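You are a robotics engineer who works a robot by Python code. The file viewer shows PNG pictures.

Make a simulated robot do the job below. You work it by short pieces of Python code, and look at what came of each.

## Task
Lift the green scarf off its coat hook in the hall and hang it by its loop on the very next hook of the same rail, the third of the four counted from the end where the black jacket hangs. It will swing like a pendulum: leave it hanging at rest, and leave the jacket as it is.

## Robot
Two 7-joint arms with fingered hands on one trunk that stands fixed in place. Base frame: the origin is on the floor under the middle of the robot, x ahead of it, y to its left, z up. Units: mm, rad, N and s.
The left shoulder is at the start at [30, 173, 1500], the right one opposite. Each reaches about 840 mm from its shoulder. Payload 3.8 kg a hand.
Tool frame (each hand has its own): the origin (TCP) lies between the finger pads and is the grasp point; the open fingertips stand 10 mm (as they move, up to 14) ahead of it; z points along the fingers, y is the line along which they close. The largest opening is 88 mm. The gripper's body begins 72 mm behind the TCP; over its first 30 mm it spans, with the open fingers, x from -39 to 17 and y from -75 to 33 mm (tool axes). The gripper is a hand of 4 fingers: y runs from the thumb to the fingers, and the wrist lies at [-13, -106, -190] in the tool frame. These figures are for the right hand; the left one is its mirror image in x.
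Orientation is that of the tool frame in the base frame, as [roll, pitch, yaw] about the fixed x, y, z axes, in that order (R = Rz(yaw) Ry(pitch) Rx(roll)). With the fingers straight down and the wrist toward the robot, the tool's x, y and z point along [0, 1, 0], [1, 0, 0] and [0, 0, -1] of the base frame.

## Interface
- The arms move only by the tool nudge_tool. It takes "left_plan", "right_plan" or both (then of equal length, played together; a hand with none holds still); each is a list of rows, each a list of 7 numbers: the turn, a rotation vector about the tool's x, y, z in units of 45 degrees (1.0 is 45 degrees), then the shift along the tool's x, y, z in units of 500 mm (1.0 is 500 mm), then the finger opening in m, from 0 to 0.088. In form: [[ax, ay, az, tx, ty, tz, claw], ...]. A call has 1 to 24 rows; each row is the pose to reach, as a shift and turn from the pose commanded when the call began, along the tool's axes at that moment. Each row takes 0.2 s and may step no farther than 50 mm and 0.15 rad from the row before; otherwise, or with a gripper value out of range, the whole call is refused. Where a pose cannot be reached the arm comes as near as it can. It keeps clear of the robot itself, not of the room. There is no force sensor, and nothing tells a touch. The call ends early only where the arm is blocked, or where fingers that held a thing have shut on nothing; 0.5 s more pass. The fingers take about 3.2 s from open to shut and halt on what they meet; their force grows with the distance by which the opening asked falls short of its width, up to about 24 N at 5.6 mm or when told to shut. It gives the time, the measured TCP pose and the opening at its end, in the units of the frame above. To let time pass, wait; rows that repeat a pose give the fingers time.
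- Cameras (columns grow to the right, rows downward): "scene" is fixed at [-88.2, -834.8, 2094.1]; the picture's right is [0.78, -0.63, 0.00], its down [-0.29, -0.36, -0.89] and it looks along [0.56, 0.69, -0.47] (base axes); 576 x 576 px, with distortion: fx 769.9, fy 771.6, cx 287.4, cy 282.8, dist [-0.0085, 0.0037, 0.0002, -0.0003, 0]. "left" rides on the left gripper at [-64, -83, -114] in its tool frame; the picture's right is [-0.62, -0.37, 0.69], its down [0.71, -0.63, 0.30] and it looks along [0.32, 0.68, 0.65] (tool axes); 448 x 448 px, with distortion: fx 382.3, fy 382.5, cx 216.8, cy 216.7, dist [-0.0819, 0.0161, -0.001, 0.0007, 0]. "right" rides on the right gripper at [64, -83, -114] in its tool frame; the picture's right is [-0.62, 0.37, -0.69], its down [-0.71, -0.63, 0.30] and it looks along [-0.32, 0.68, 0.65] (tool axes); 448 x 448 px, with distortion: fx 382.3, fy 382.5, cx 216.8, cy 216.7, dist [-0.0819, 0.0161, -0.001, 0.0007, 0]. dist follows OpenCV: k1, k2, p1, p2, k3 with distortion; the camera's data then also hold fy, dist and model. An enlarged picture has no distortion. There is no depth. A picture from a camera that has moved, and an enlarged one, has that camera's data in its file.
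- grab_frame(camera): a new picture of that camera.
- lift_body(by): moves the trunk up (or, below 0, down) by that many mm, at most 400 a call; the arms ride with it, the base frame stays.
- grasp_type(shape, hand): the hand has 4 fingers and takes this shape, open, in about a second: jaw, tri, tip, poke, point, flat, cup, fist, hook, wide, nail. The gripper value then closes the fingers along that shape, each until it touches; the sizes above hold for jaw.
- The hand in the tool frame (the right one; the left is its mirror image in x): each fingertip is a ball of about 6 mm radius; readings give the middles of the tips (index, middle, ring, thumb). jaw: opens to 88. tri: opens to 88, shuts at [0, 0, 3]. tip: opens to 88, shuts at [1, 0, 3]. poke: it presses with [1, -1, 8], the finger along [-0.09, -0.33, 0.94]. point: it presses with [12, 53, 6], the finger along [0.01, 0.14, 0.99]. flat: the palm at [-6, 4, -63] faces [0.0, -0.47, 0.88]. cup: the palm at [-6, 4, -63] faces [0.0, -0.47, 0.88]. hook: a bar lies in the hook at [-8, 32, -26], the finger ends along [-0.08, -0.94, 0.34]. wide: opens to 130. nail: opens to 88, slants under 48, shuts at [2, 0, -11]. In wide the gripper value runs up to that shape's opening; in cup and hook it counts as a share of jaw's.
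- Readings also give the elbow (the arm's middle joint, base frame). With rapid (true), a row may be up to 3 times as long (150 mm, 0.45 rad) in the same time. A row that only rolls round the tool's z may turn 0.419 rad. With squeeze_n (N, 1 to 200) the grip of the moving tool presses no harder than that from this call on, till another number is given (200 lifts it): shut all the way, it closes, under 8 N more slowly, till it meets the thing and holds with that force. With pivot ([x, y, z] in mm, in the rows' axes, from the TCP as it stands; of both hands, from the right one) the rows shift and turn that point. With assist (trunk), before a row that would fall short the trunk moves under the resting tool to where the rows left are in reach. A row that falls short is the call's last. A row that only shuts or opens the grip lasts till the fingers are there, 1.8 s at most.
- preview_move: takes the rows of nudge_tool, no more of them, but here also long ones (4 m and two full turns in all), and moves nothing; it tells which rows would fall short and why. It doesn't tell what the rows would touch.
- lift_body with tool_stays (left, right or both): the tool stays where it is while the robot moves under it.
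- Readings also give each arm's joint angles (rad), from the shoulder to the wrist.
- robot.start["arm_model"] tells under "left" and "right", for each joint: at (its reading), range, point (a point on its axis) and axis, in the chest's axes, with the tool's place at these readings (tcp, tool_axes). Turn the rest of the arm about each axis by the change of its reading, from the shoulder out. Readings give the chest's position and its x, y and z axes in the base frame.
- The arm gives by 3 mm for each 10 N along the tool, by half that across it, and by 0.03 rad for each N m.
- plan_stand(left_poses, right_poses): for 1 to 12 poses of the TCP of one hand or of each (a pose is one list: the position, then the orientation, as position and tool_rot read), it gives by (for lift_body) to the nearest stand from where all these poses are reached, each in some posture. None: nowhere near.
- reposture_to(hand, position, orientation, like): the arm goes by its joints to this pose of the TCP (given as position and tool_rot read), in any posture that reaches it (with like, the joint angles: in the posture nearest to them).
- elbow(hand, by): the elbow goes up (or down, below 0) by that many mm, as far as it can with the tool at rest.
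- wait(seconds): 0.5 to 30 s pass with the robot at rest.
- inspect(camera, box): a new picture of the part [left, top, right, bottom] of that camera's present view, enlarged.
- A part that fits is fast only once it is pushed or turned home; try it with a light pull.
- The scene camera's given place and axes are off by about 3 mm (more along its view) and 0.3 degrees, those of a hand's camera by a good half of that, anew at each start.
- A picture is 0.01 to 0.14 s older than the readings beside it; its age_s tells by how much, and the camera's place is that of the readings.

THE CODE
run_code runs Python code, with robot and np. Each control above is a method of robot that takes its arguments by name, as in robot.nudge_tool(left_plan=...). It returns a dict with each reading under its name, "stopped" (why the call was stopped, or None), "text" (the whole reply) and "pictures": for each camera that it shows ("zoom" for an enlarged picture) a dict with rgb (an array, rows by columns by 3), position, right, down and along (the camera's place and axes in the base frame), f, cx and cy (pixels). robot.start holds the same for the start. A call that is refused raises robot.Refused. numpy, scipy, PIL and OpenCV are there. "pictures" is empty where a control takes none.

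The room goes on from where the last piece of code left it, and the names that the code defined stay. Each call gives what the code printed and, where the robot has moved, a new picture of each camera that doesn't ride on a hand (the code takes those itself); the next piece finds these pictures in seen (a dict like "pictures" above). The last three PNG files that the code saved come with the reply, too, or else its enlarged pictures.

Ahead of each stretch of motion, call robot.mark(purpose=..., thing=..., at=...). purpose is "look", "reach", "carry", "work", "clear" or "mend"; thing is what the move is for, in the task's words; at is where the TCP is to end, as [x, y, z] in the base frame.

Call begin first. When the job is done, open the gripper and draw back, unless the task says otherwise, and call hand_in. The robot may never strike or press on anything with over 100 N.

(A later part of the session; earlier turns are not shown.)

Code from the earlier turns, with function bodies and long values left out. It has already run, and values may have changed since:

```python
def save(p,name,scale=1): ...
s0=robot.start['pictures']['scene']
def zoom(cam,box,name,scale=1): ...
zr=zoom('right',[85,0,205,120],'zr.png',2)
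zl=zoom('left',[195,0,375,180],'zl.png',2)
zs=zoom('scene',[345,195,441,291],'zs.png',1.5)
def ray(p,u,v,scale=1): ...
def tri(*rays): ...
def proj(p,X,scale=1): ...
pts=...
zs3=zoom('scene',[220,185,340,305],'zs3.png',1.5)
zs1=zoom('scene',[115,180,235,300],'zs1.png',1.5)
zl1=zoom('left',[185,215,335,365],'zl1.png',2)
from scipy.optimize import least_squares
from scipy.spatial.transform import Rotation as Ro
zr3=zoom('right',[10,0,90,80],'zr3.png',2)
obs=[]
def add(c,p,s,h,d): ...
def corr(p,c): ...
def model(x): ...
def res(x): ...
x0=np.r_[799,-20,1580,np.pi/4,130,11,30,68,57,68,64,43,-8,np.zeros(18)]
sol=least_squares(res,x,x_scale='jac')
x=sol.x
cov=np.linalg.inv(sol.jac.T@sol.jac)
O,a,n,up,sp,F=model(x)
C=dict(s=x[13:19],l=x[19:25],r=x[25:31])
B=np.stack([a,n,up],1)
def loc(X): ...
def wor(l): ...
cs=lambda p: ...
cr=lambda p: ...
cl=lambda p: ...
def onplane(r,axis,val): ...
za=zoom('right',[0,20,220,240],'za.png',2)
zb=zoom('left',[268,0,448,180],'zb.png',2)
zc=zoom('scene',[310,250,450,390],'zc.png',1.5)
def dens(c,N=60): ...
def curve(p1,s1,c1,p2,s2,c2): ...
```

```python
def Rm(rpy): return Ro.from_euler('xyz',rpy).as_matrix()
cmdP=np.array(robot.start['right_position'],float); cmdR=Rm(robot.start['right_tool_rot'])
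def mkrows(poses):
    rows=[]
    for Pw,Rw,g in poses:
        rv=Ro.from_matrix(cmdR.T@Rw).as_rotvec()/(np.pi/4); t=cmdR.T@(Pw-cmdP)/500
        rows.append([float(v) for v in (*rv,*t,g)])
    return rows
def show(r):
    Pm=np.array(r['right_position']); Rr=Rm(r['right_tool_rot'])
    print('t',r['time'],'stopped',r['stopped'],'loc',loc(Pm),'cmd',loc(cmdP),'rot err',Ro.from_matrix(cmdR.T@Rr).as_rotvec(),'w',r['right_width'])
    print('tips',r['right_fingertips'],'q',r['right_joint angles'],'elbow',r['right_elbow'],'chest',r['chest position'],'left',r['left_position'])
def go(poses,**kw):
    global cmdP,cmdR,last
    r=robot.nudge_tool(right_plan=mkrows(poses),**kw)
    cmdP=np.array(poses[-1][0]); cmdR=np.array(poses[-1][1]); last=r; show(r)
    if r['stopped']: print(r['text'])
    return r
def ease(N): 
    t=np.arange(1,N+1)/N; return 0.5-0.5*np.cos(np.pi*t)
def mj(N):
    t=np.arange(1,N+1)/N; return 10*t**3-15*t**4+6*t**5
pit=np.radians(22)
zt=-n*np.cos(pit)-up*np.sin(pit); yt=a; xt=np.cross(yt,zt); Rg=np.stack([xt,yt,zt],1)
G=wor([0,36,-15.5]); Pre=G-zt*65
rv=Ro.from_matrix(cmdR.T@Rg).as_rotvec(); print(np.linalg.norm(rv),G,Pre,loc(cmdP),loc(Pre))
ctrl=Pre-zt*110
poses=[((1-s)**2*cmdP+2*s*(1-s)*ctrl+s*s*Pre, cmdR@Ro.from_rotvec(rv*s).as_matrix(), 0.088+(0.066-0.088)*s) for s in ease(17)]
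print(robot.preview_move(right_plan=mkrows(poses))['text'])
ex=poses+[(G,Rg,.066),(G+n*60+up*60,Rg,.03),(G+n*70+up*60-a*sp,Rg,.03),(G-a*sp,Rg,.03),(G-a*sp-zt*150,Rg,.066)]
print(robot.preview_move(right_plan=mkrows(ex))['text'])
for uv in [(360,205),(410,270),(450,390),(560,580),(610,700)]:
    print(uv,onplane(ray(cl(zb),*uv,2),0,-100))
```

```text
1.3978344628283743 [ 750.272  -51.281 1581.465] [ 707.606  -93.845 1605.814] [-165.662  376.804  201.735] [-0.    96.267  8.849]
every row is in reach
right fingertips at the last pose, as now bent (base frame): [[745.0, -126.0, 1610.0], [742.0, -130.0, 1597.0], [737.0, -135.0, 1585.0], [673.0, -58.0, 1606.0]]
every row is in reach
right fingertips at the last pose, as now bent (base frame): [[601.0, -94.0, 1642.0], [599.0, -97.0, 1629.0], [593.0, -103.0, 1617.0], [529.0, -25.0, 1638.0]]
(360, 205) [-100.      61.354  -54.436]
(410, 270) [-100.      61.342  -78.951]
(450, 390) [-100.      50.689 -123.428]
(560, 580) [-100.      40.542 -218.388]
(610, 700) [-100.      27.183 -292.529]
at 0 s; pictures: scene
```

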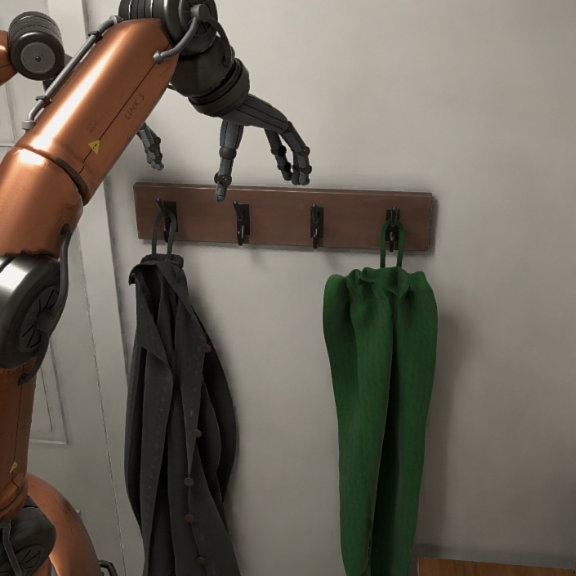

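```python
robot.mark(purpose='reach',thing='the loop of the green scarf',at=G.tolist())
r=go(poses)
r1=robot.grab_frame(camera='right')['pictures']['right']; save(r1,'r1.png',2)
c=proj(cr(r1),wor([0,35,0]))[0]; print(c)
r1z=zoom('right',[int(c[0]-130),int(c[1]-130),int(c[0]+130),int(c[1]+130)],'r1z.png',2)
s1z=zoom('scene',[310,165,470,325],'s1z.png',1.5)
```

```text
t 3.9 stopped None loc [-0.32  96.098  9.635] cmd [-0.    96.267  8.849] rot err [ 0.001  0.003 -0.003] w 64.7
tips [[5.1, 38.5, 3.6], [-9.1, 38.2, 3.0], [-22.9, 40.0, -0.6], [0.0, -39.0, 1.8]] q [-0.59, 0.642, -0.637, 1.494, -0.356, -0.157, 1.684] elbow [219.6, -159.7, 1759.7] chest [0.6, -0.3, 1499.1] left [400.0, 157.8, 1723.2]
[ 99.811 288.182]
Traceback (most recent call last):
  File "code8", line 6, in <module>
    r1z=zoom('right',[int(c[0]-130),int(c[1]-130),int(c[0]+130),int(c[1]+130)],'r1z.png',2)
  File "code2", line 3, in zoom
    z=robot.inspect(camera=cam,box=box); p=z['pictures']['zoom']; save(p,name,scale); print(name,z['text'],p['rgb'].shape); return p
Refused: -30 is not a number from 0 to 448
at 4 s; pictures: scene, r1.png
```

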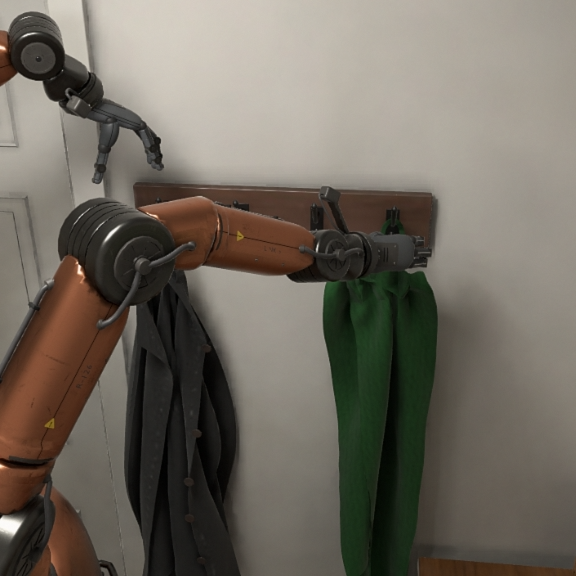

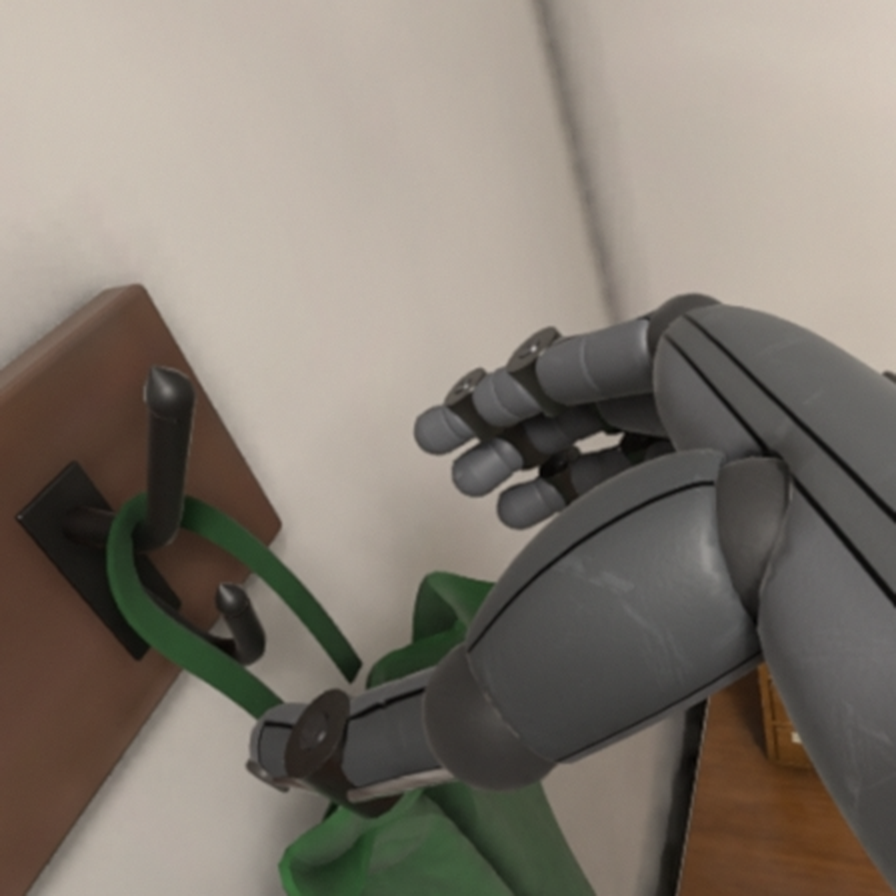

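```python
r1z=zoom('right',[0,170,200,370],'r1z.png',2)
for k,f in F.items(): print(k,proj(cr(r1z),wor(f),2)[0])
Pm=np.array(r['right_position']);Rr=Rm(r['right_tool_rot'])
print(proj(cr(r1),Pm+np.array(r['right_fingertips'])@Rr.T,2))
```

```text
r1z.png 2.14 times; it has an f, cx and cy of its own (448, 448, 3)
TL [ 53.266 394.939]
TR [187.292 269.082]
BL [323.942 706.575]
BR [422.443 577.771]
ub [400.645 132.884]
ut [359.912  71.022]
lb [531.562 569.744]
[[438.217 434.967]
 [476.32  477.516]
 [523.669 508.039]
 [295.392 746.074]]
at 4 s; pictures: r1z.png
```

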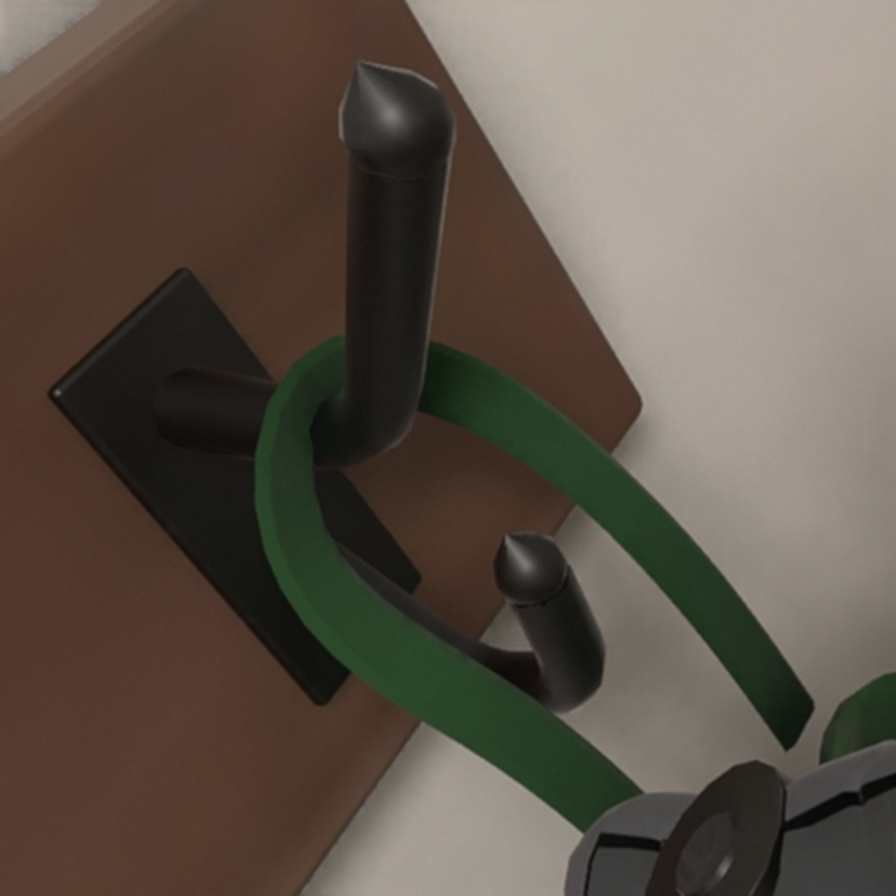

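```python
add('r',r1z,2,4,dict(TL=(50,394),TR=(185,267),BL=(322,706),BR=(422,578),ub=(397,122),ut=(359,61),lb=(531,568)))
sol=least_squares(res,x,x_scale='jac'); x=sol.x
cov=np.linalg.inv(sol.jac.T@sol.jac)
print(x[:13],np.degrees(x[3])); print(np.sqrt(np.diag(cov))[:13]); print(x[13:].reshape(3,6)); print(sol.cost,len(sol.fun),np.abs(sol.fun).max())
O,a,n,up,sp,F=model(x); C=dict(s=x[13:19],l=x[19:25],r=x[25:31]); B=np.stack([a,n,up],1)
print('right strap'); curve(cr(r1z),2,[(450,385),(540,437),(620,505),(700,590),(760,670),(800,727)],cs(zs),1.5,[(470,245),(502,295),(514,350),(512,420),(502,500),(492,580),(485,640),(483,665)])
print('left strap'); curve(cr(r1z),2,[(288,500),(310,575),(370,643),(450,700),(530,755),(605,808)],cs(zs),1.5,[(405,230),(380,250),(352,295),(339,350),(337,420),(338,500),(338,580),(337,650)])
print(loc(cmdP))
```

```text
[ 774.423  -26.028 1597.728    0.784  124.207   10.603   28.098   63.525
   53.43    63.367   59.997   40.66    -8.039] 44.94688520198876
[2.111 0.846 1.411 0.002 0.423 0.087 0.142 0.5   0.373 0.506 0.389 0.347
 0.246]
[[-1.474 -2.156  0.042  0.007 -0.007  0.001]
 [-0.163 -0.781  0.259 -0.001 -0.001  0.001]
 [-0.446  1.521  0.619 -0.001 -0.001  0.001]]
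11.751884992128474 126 1.39508823419584
right strap
(450, 385) [13.489 27.051  7.078] [0.0, 0.0]
(540, 437) [15.951 32.837 -3.78 ] [0.0, 0.0]
(620, 505) [ 15.854  39.116 -15.197] [0.0, 0.0]
(700, 590) [ 14.761  45.102 -29.078] [0.0, 0.0]
(760, 670) [ 13.88   48.053 -43.412] [0.0, 0.0]
(800, 727) [ 13.474  49.431 -54.686] [0.0, 0.0]
left strap
(288, 500) [-9.935 25.918 12.802] [0.0, 0.0]
(310, 575) [-13.553  26.64    4.945] [0.0, 0.0]
(370, 643) [-15.073  30.658  -4.069] [0.0, 0.0]
(450, 700) [-14.882  36.421 -13.222] [0.0, 0.0]
(530, 755) [-14.297  41.927 -22.786] [0.0, 0.0]
(605, 808) [-13.709  46.936 -32.586] [0.0, 0.0]
[ 0.796 95.2    8.086]
at 4 s; pictures: none, as the robot has not moved
```

```python
G=wor([0.5,34,-16.3])
robot.mark(purpose='reach',thing='the loop of the green scarf',at=G.tolist())
P0=cmdP.copy()
poses=[(P0+(G-P0)*s,Rg,0.066-0.008*s) for s in ease(6)]+[(G,Rg,0.026)]
r=go(poses)
r2=robot.grab_frame(camera='right')['pictures']['right']; save(r2,'r2.png',2)
r2z=zoom('right',[70,170,290,390],'r2z.png',2)
s2z=zoom('scene',[310,165,470,325],'s2z.png',1.5)
```

```text
t 6.5 stopped None loc [ -0.217  33.301 -18.028] cmd [  0.5  34.  -16.3] rot err [ 0.001  0.003 -0.004] w 30.9
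tips [[5.0, 21.2, 2.9], [-9.3, 19.6, 1.9], [-22.4, 20.5, 0.2], [1.3, -19.4, 2.6]] q [-0.567, 0.845, -0.628, 1.274, -0.276, -0.106, 1.709] elbow [261.5, -126.0, 1724.3] chest [0.6, 0.6, 1499.1] left [400.7, 156.5, 1723.3]
r2z.png 1.98 times; it has an f, cx and cy of its own (448, 448, 3)
s2z.png 3.60 times; it has an f, cx and cy of its own (576, 576, 3)
at 7 s; pictures: scene, r2.png, r2z.png, s2z.png
```

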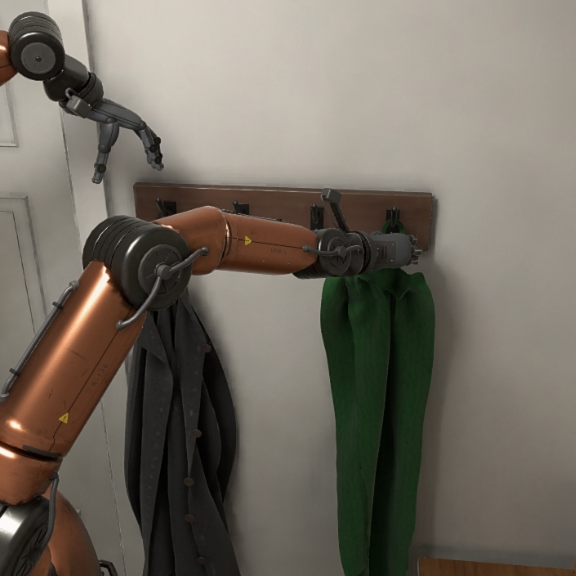

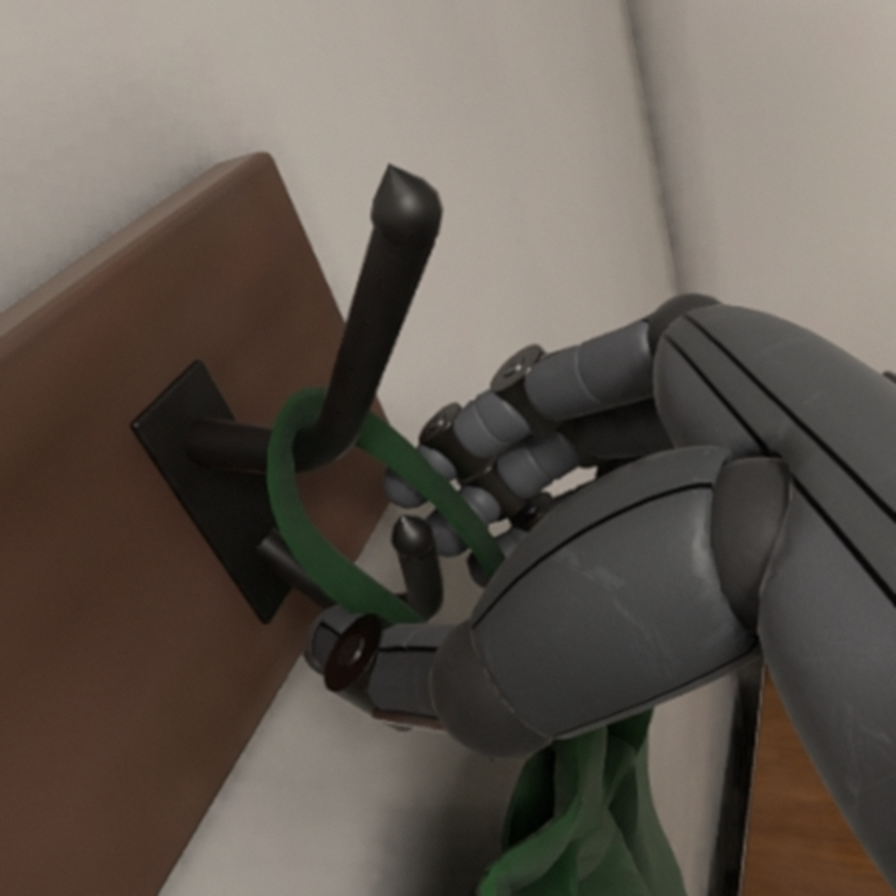

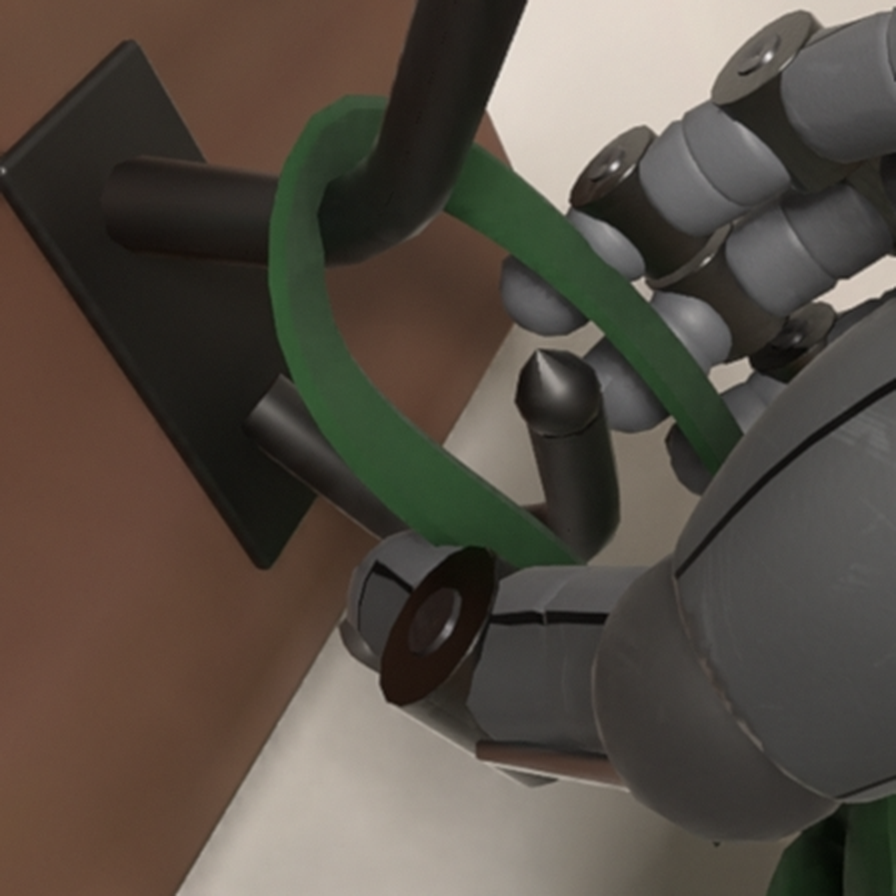

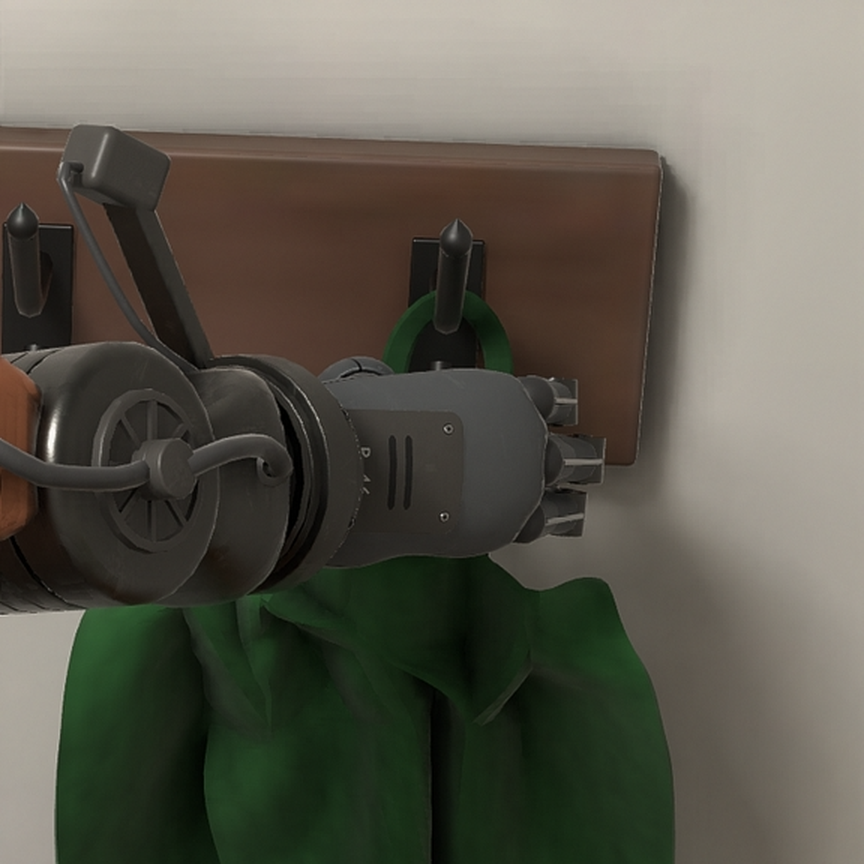

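```python
from scipy.interpolate import PchipInterpolator
def path(pts,ss):
    pts=np.array(pts,float); d=np.r_[0,np.cumsum(np.linalg.norm(np.diff(pts,axis=0),axis=1))]
    return PchipInterpolator(d/d[-1],pts)(ss)
Gl=loc(G)
way=[(0,0,0),(0,3,12),(0,15,28),(0,30,46),(0,44,57),(0,62,60)]
poses=[(wor(Gl+d),Rg,0.026) for d in path(way,ease(13))]
robot.mark(purpose='carry',thing='the green scarf, off its hook',at=poses[-1][0].tolist())
r=go(poses)
r3=robot.grab_frame(camera='right')['pictures']['right']; save(r3,'r3.png',2)
r3z=zoom('right',[70,170,290,390],'r3z.png',2)
s3z=zoom('scene',[330,155,470,295],'s3z.png',1.5)
```

```text
t 9.8 stopped None loc [ 0.691 97.506 43.672] cmd [ 0.5 96.  43.7] rot err [ 0.001  0.003 -0.003] w 28.4
tips [[5.1, 20.3, 2.8], [-9.5, 19.4, 2.7], [-21.5, 16.9, 0.1], [-1.8, -21.2, 1.9]] q [-0.571, 0.588, -0.574, 1.436, -0.339, -0.051, 1.621] elbow [211.9, -171.5, 1768.4] chest [0.6, 0.1, 1499.1] left [400.5, 156.0, 1723.7]
r3z.png 1.98 times; it has an f, cx and cy of its own (448, 448, 3)
s3z.png 4.11 times; it has an f, cx and cy of its own (576, 576, 3)
at 10 s; pictures: scene, r3.png, r3z.png, s3z.png
```

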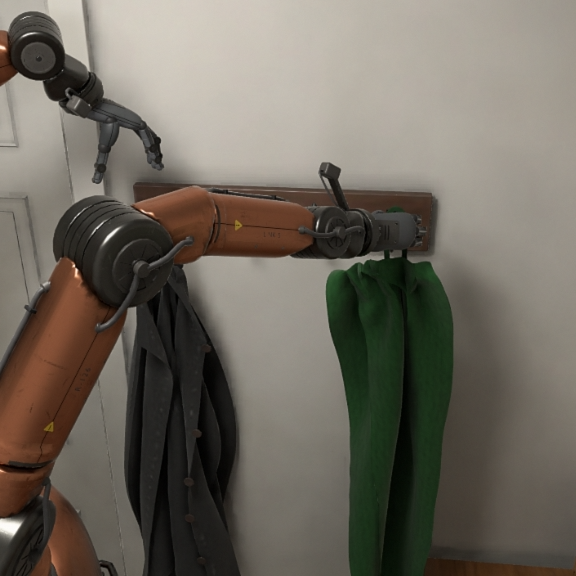

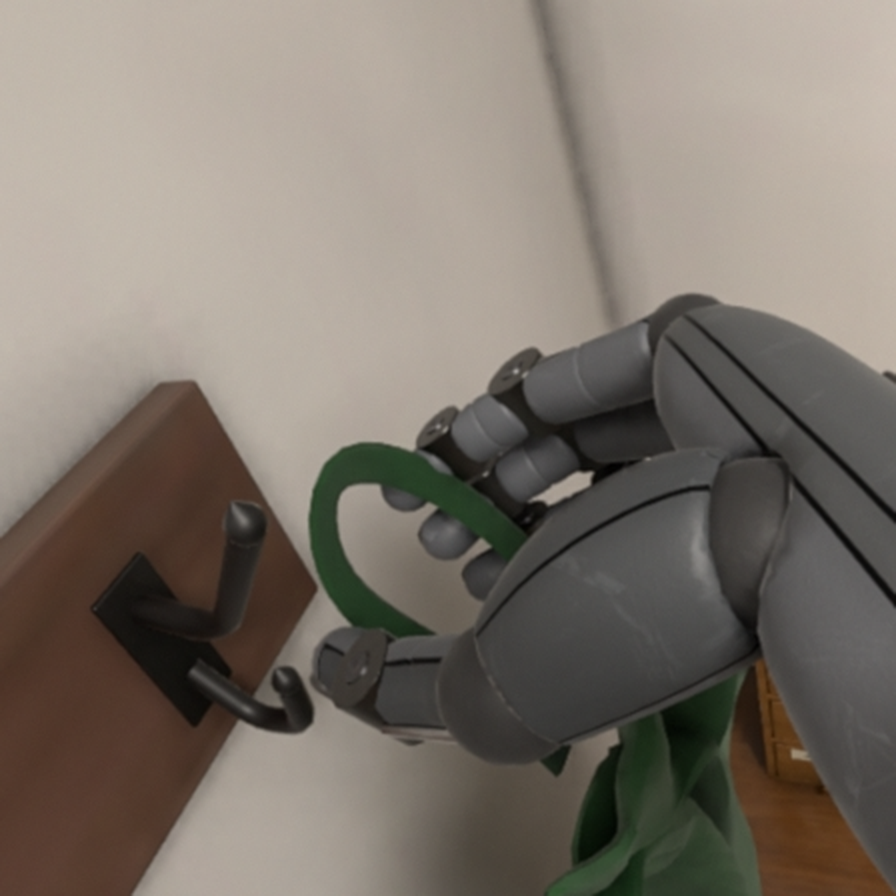

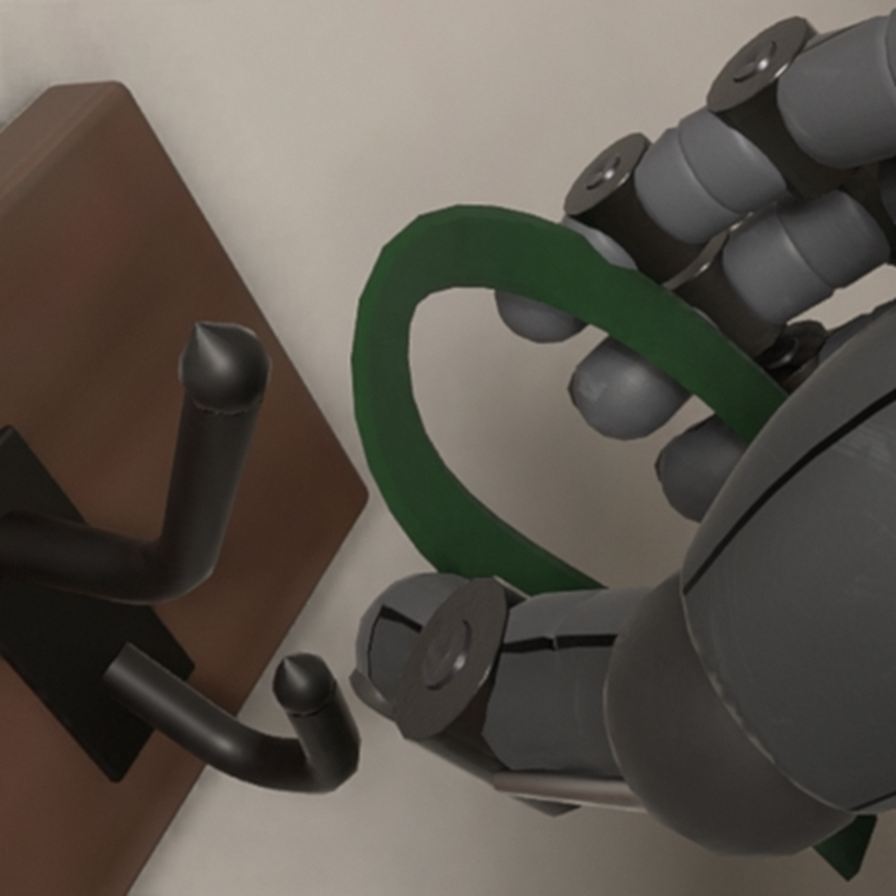

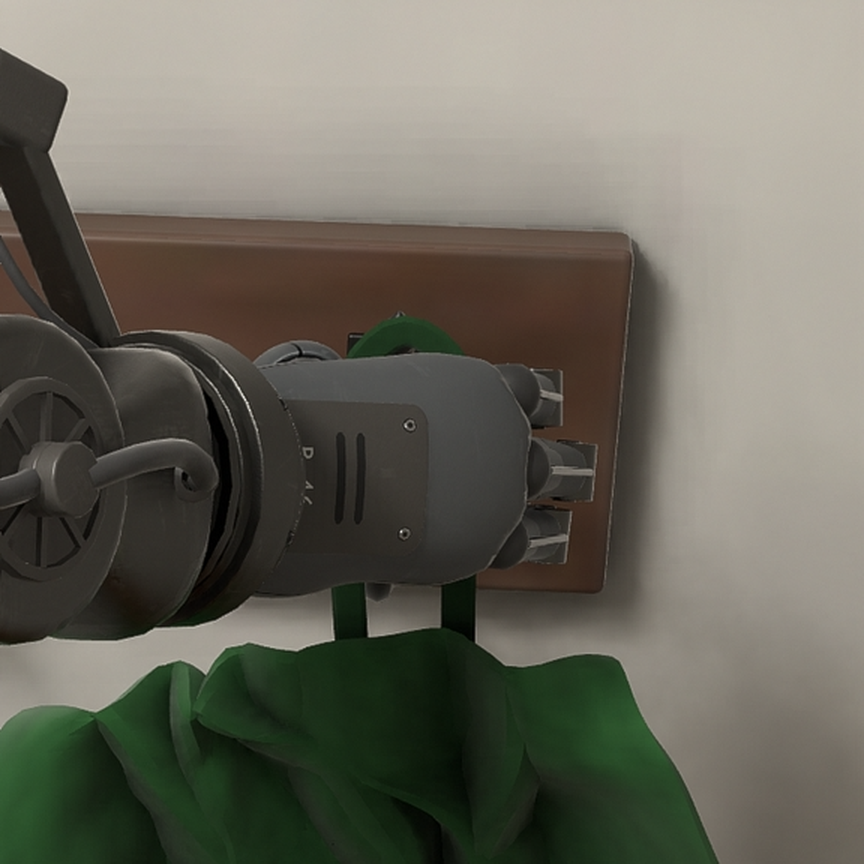

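```python
robot.mark(purpose='mend',thing='the grip on the loop of the green scarf',at=cmdP.tolist())
r=go([(cmdP.copy(),Rg,0.016)])
r4z=zoom('right',[70,170,290,390],'r4z.png',2)
s4z=zoom('scene',[330,155,470,295],'s4z.png',1.5)
X,e=tri(ray(cs(s3z),405,318,1.5),ray(cr(r3z),385,245,2)); print(loc(X),e)
X,e=tri(ray(cs(s3z),350,650,1.5),ray(cr(r3z),862,845,2)); print(loc(X),e)
```

```text
t 11.1 stopped None loc [-0.37  97.153 45.272] cmd [ 0.5 96.  43.7] rot err [ 0.001  0.005 -0.003] w 22.8
tips [[5.2, 16.3, 2.4], [-9.2, 12.7, 1.6], [-22.2, 14.4, -1.2], [-1.7, -17.2, 0.5]] q [-0.572, 0.585, -0.576, 1.436, -0.339, -0.051, 1.621] elbow [209.7, -172.6, 1767.0] chest [0.1, -0.4, 1498.8] left [399.8, 157.2, 1723.6]
r4z.png 1.98 times; it has an f, cx and cy of its own (448, 448, 3)
s4z.png 4.11 times; it has an f, cx and cy of its own (576, 576, 3)
[ 0.933 91.951 70.517] [1.0, 1.0]
[ -7.977 121.839  -5.696] [0.8, 0.8]
at 11 s; pictures: scene, r4z.png, s4z.png
```

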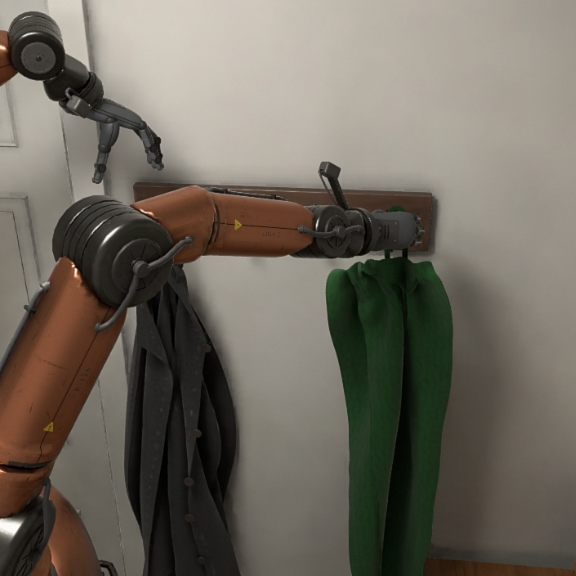

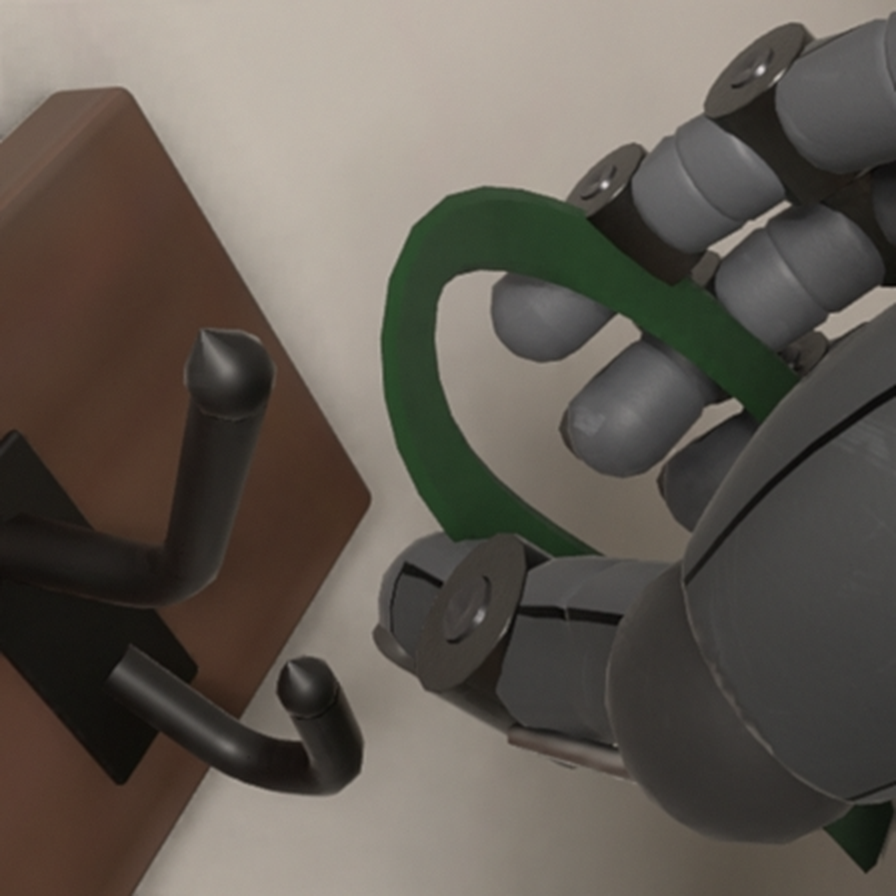

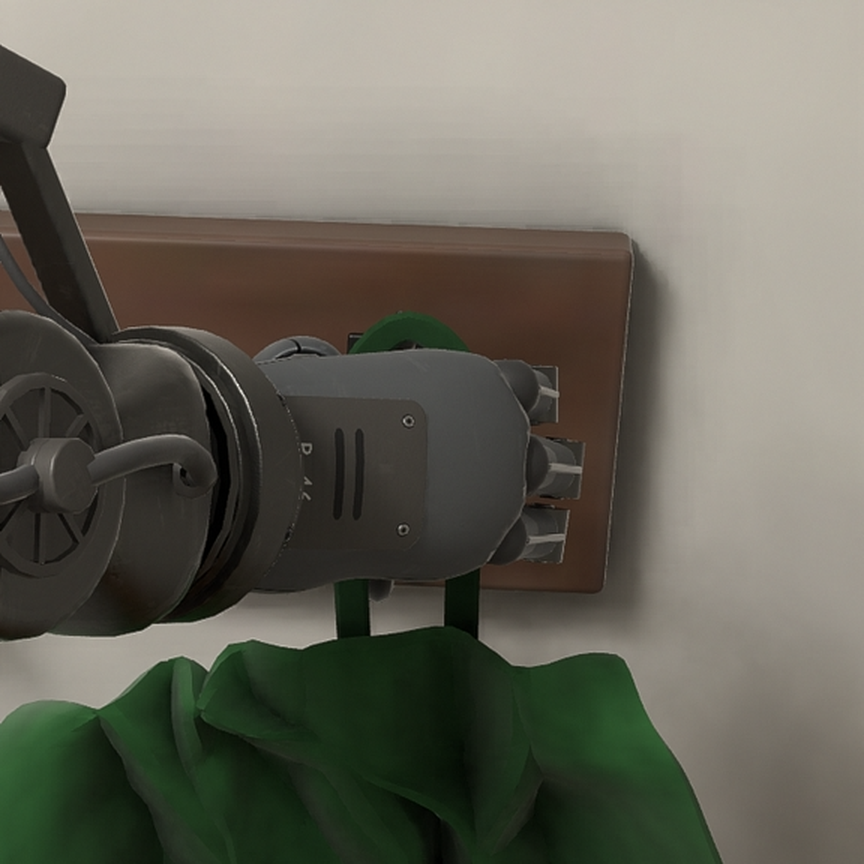

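```python
L0=loc(cmdP); L1=np.array([-sp+0.3,92,47.0])
poses=[(wor(L0+(L1-L0)*s),Rg,0.016) for s in mj(15)]
robot.mark(purpose='carry',thing='the green scarf, to the third hook',at=wor([-sp,27,-2]).tolist())
r=go(poses)
r5z=zoom('right',[50,170,290,410],'r5z.png',2)
s5z=zoom('scene',[265,175,365,275],'s5z.png',1.5)
for k,f in F.items(): print(k,proj(cr(r5z),wor(np.array(f)+[-sp,0,0]),2)[0],proj(cs(s5z),wor(np.array(f)+[-sp,0,0]),1.5)[0])
```

```text
t 14.3 stopped None loc [-123.766   90.833   48.272] cmd [-123.907   92.      47.   ] rot err [ 0.001  0.003 -0.003] w 22.8
tips [[3.1, 17.1, 3.0], [-9.2, 12.7, 1.6], [-21.8, 15.6, -1.4], [-2.2, -16.5, 1.1]] q [-1.21, 0.658, -1.112, 1.742, -0.063, -0.127, 1.641] elbow [132.8, -83.2, 1792.1] chest [-0.0, -0.2, 1498.7] left [399.7, 157.4, 1723.6]
r5z.png 1.80 times; it has an f, cx and cy of its own (448, 448, 3)
s5z.png 5.76 times; it has an f, cx and cy of its own (576, 576, 3)
TL [ 30.95  517.223] [394.911 269.216]
TR [122.084 407.57 ] [505.944 273.436]
BL [218.022 733.582] [392.018 538.986]
BR [286.666 624.784] [500.829 543.571]
ub [329.85  363.106] [424.899 270.136]
ut [303.766 322.822] [425.412 235.72 ]
lb [392.091 644.042] [430.841 531.165]
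at 14 s; pictures: scene, r5z.png, s5z.png
```

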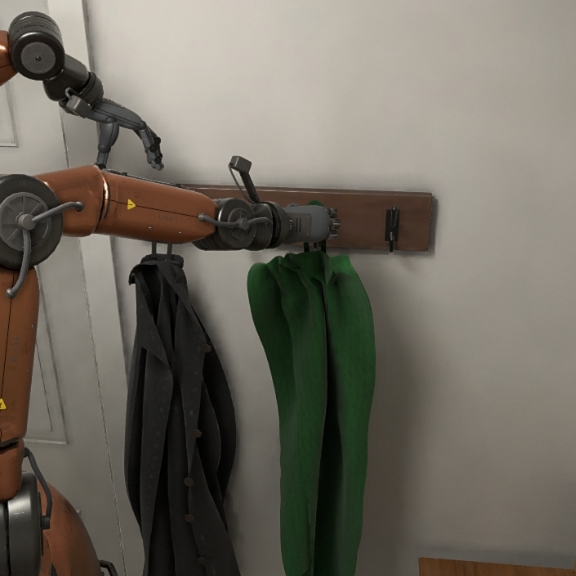

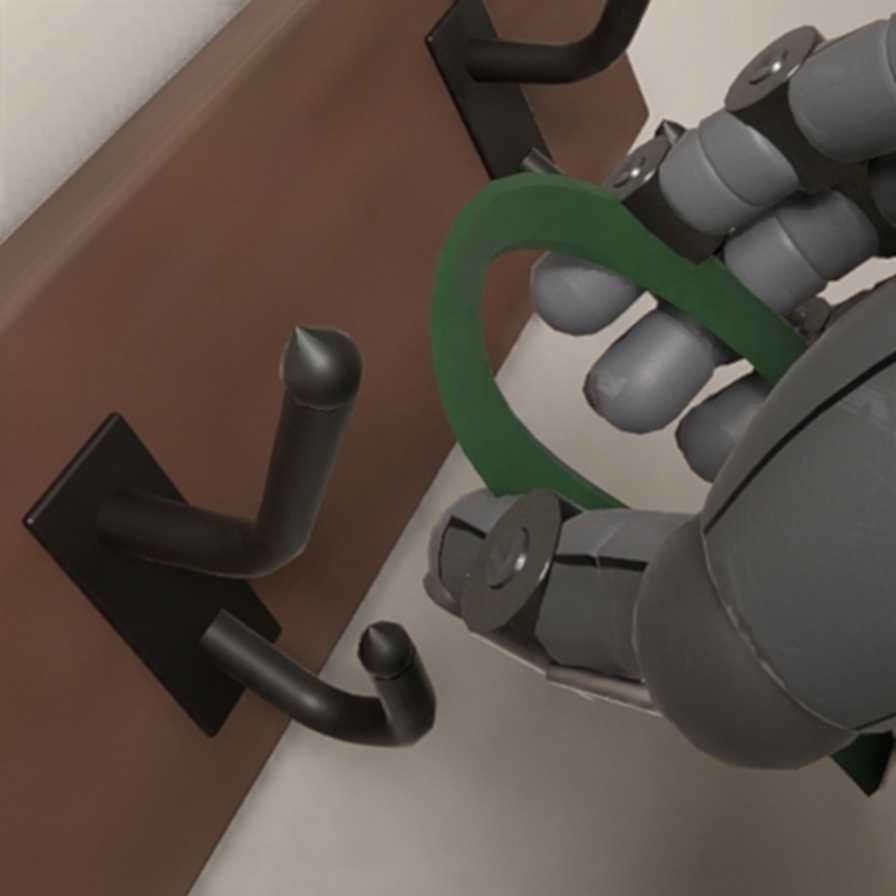

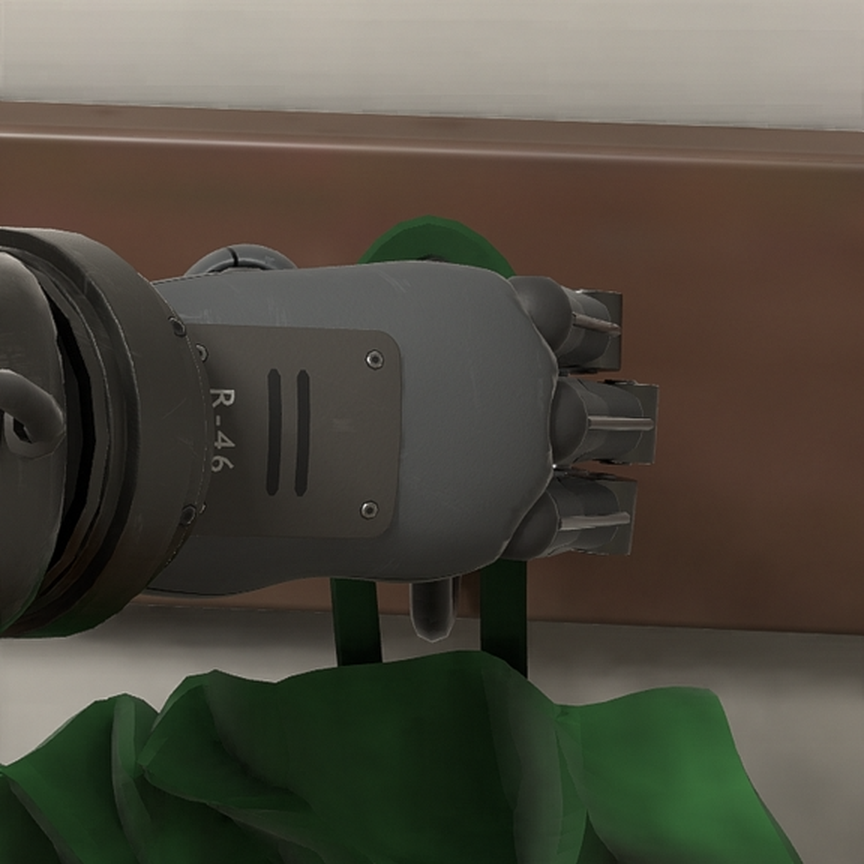

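```python
from scipy.interpolate import CubicSpline
half=[(8.8,25.5,15),(13.4,27,6.5),(15.4,31.5,-3),(15.5,38,-13.5),(14.5,44.5,-26),(13.7,48.5,-40),(13.2,50.3,-54)]
LM=np.array([(-p[0],p[1],p[2]) for p in half[::-1]]+[(0,25,19.3)]+half)
dd=np.r_[0,np.cumsum(np.linalg.norm(np.diff(LM,axis=0),axis=1))]
LMd=CubicSpline(dd,LM)(np.linspace(0,dd[-1],1500))-[0,25,19.3]
def fitloop(views,ends,p0):
    def f(p):
        X=wor(Ro.from_rotvec(p[3:]).apply(LMd)+p[:3]); r=[]
        for pic,s,uvs in views:
            uv=proj(pic,X,s); k=np.linalg.norm(X.mean(0)-pic['position'])/(pic['f']*s)
            for q in uvs:
                i=min(max(np.argmin(np.linalg.norm(uv-q,axis=1)),1),len(uv)-2); t=uv[i+1]-uv[i-1]; t/=np.linalg.norm(t); d=uv[i]-q
                r.append(k*(d[0]*t[1]-d[1]*t[0]))
        for pic,s,i,q in ends:
            k=np.linalg.norm(X[i]-pic['position'])/(pic['f']*s); r+=list(k*(proj(pic,X[i],s)[0]-q))
        return np.array(r)
    s=least_squares(f,p0,x_scale=[1,1,1,.02,.02,.02]); print('apex',s.x[:3],'rot deg',np.degrees(s.x[3:]),'rms',np.sqrt(np.mean(s.fun**2))); return s.x
lp=fitloop([(cr(r5z),2,[(535,485),(490,435),(463,375),(458,310),(470,245),(505,215),(560,218),(620,240),(690,290),(750,330),(790,360)]),(cs(s5z),1.5,[(432,236),(385,258),(480,262),(353,590),(360,660),(504,580),(505,660)])],[(cr(r5z),2,0,(882,775))],np.r_[-sp,90,70,0,0,0])
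print('ball',loc(tri(ray(cr(r5z),323,368,2),ray(cs(zs3),678,155,1.5))[0]),'cmd',loc(cmdP))
```

```text
apex [-121.475   90.698   70.297] rot deg [ 4.047 -5.74   7.075] rms 0.41513717954982493
ball [-124.239   61.98    52.55 ] cmd [-123.907   92.      47.   ]
at 14 s; pictures: none, as the robot has not moved
```

```python
A=-sp-1.5
way=[tuple(loc(cmdP)),(A,76,47),(A,62,45.5),(A,51,37),(A,40,21.5),(A,29.5,6.5),(A,25.8,-0.5),(A,25.3,-4.5)]
poses=[(wor(d),Rg,0.016) for d in path(way,ease(16))]
robot.mark(purpose='carry',thing='the green scarf, its loop onto the third hook',at=poses[-1][0].tolist())
r=go(poses)
r6=robot.grab_frame(camera='right')['pictures']['right']; save(r6,'r6.png',2)
r6z=zoom('right',[50,170,290,410],'r6z.png',2)
s6z=zoom('scene',[265,185,365,285],'s6z.png',1.5)
```

```text
t 17.9 stopped None loc [-124.31    37.588   10.972] cmd [-125.707   25.3     -4.5  ] rot err [-0.01   0.009 -0.017] w 17.8
tips [[6.6, 15.8, 2.9], [-9.4, 7.6, -0.2], [-21.6, 6.6, -1.9], [1.2, -8.1, 0.1]] q [-1.094, 0.883, -1.049, 1.574, -0.077, -0.145, 1.803] elbow [177.8, -32.4, 1754.2] chest [-4.9, -2.6, 1500.2] left [393.7, 153.9, 1725.8]
r6z.png 1.80 times; it has an f, cx and cy of its own (448, 448, 3)
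s6z.png 5.76 times; it has an f, cx and cy of its own (576, 576, 3)
at 18 s; pictures: scene, r6.png, r6z.png, s6z.png
```

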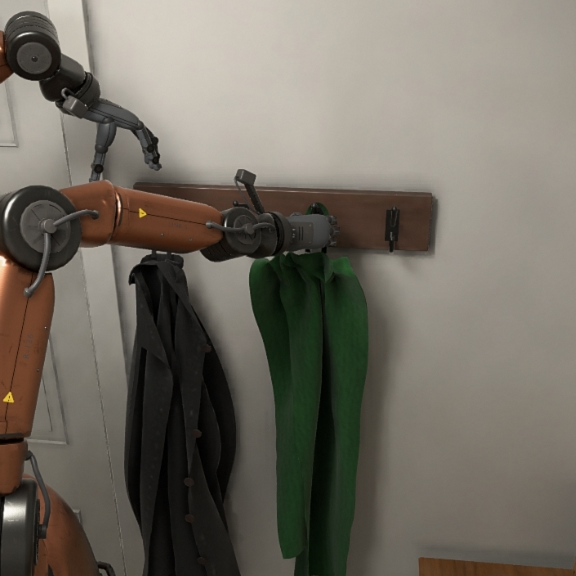

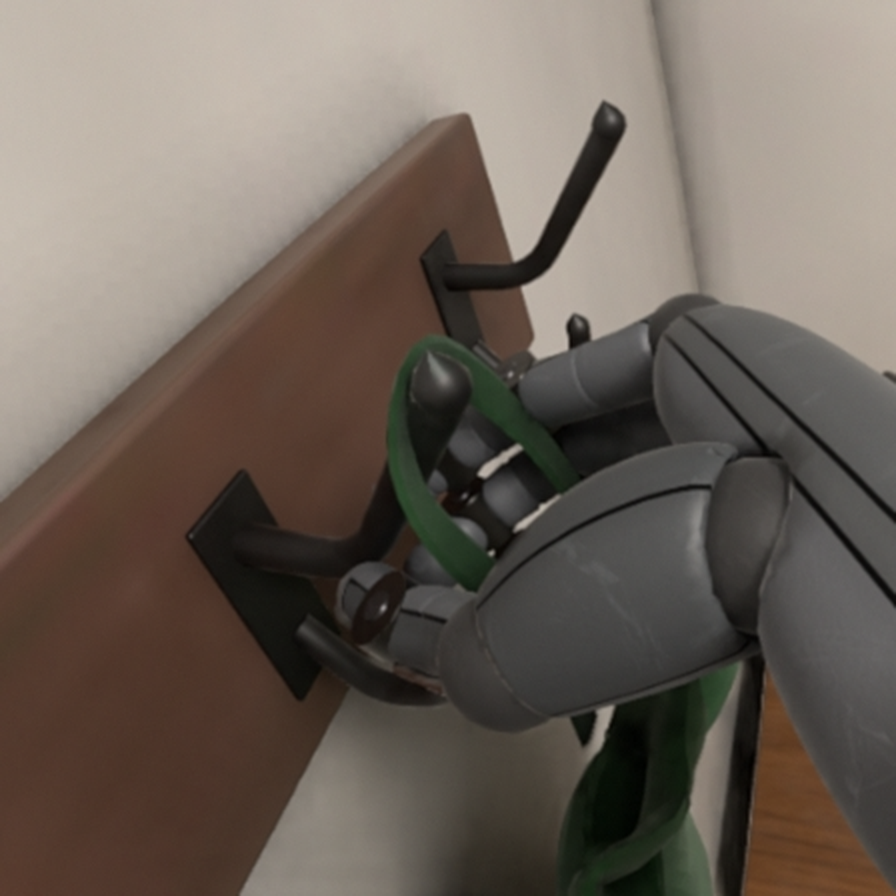

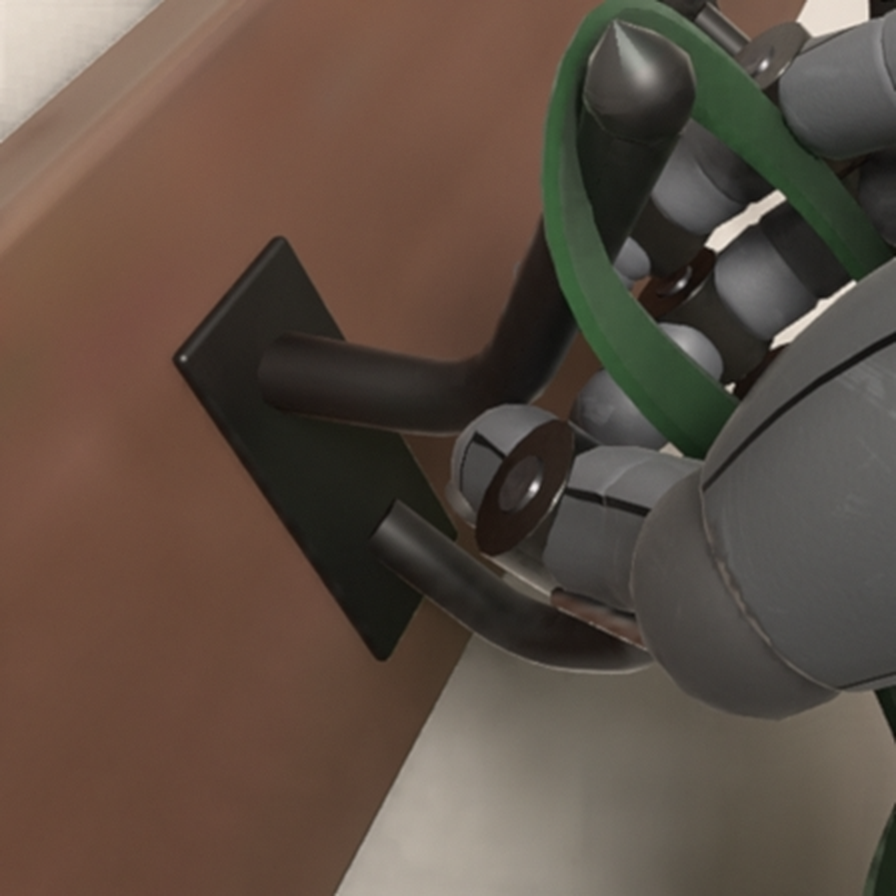

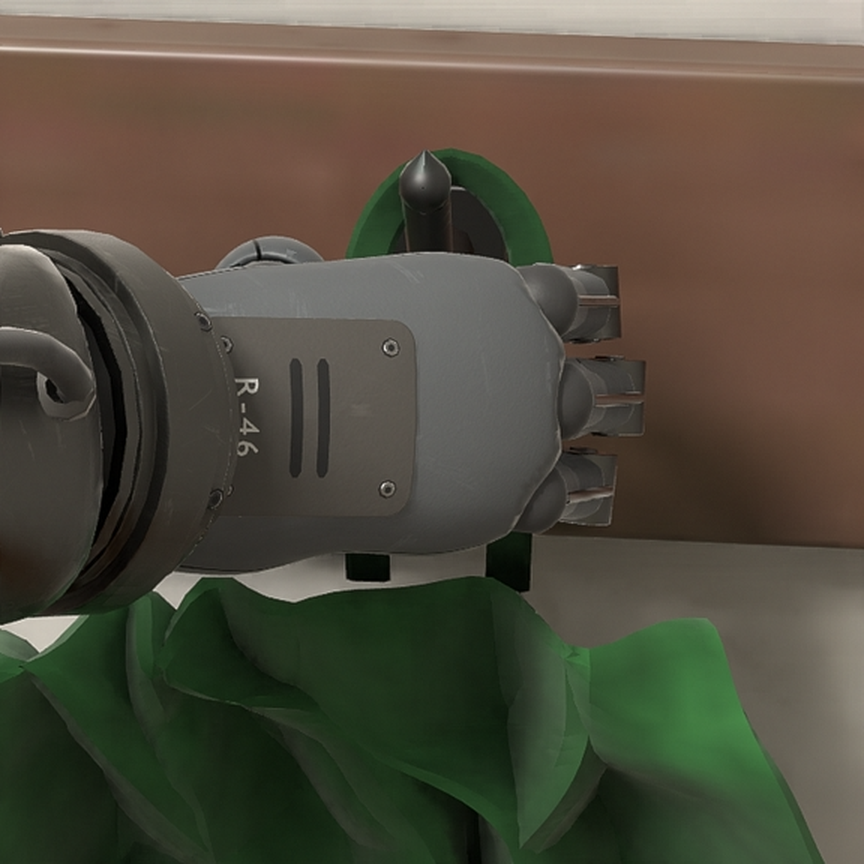

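```python
lp6=fitloop([(cr(r6z),2,[(712,428),(660,385),(615,330),(580,265),(562,190),(565,110),(585,40),(715,95),(770,140),(825,195),(870,260)]),(cs(s6z),1.5,[(370,250),(388,205),(455,168),(500,198),(527,250),(367,565),(509,550)])],[(cr(r6),2,0,(592,728)),(cs(s6z),1.5,0,(368,581)),(cs(s6z),1.5,-1,(508,590))],np.r_[-sp,54,52,0,0,0])
Xl=Ro.from_rotvec(lp6[3:]).apply(LMd)+lp6[:3]; print(Xl[::125],Xl[-1])
Pm=np.array(r['right_position']);Rr=Rm(r['right_tool_rot'])
print('tips',loc(Pm+np.array(r['right_fingertips'])@Rr.T))
print('loop in tool',((wor(Xl)-Pm)@Rr)[::125])
for k,f in F.items(): print(k,proj(cr(r6z),wor(np.array(f)+[-sp,0,0]),2)[0])
print(r['text'])
```

```text
apex [-120.292   54.687   54.012] rot deg [-5.141 -1.903  6.12 ] rms 0.4934017004378367
[[-133.289   71.891  -21.634]
 [-134.135   71.268   -7.418]
 [-135.019   68.52     6.542]
 [-135.816   63.042   19.677]
 [-135.209   56.754   32.459]
 [-131.382   53.703   45.731]
 [-120.236   54.693   54.014]
 [-108.746   56.168   46.274]
 [-104.966   60.086   33.216]
 [-105.024   66.437   20.452]
 [-106.237   71.679    7.253]
 [-106.898   74.238   -6.756]] [-107.054   74.741  -20.886]
tips [[-108.596   32.523   16.359]
 [-116.554   41.246    2.451]
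 [-117.363   47.297   -8.294]
 [-132.428   37.028   11.892]]
loop in tool [[-42.753  -9.504 -20.057]
 [-29.287 -10.072 -24.696]
 [-15.278 -10.691 -27.265]
 [ -1.038 -11.247 -26.99 ]
 [ 13.147 -10.41  -25.818]
 [ 26.546  -6.333 -27.804]
 [ 33.697   4.977 -31.646]
 [ 25.761  16.318 -30.063]
 [ 12.114  19.853 -28.884]
 [ -2.088  19.565 -30.116]
 [-16.266  18.11  -30.168]
 [-30.225  17.182 -27.421]]
TL [195.401 352.023]
TR [297.837 228.82 ]
BL [399.601 655.007]
BR [471.464 527.888]
ub [666.113  79.48 ]
ut [640.183  13.679]
lb [651.403 525.171]
time: 17.9
left_position: [393.7, 153.9, 1725.8]
left_tool_rot: [3.137, 0.0, 1.57]
left_width: 87.7
left_shape: jaw
left_fingertips: [[-5.0, 49.2, 2.1], [9.0, 49.3, 3.3], [22.6, 50.1, 0.0], [-0.1, -50.0, 1.3]]
left_joint angles: [-0.258, -0.087, 0.225, 1.564, -0.569, 1.23, 0.443]
left_elbow: [33.9, 275.7, 1808.8]
right_position: [660.0, 35.4, 1608.7]
right_tool_rot: [3.088, -1.195, 0.831]
right_width: 17.8
right_shape: jaw
right_fingertips: [[6.6, 15.8, 2.9], [-9.4, 7.6, -0.2], [-21.6, 6.6, -1.9], [1.2, -8.1, 0.1]]
right_joint angles: [-1.094, 0.883, -1.049, 1.574, -0.077, -0.145, 1.803]
right_elbow: [177.8, -32.4, 1754.2]
right joints allow a turn about the tool's z of: [1.92, -3.316]
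trunk travel left (down, up): [-507.0, 83.0]
chest position: [-4.9, -2.6, 1500.2]
chest axes: [[1.0, -0.0001, 0.0032], [0.0001, 1.0, 0.0019], [-0.0032, -0.0019, 1.0]]
at 18 s; pictures: none, as the robot has not moved
```

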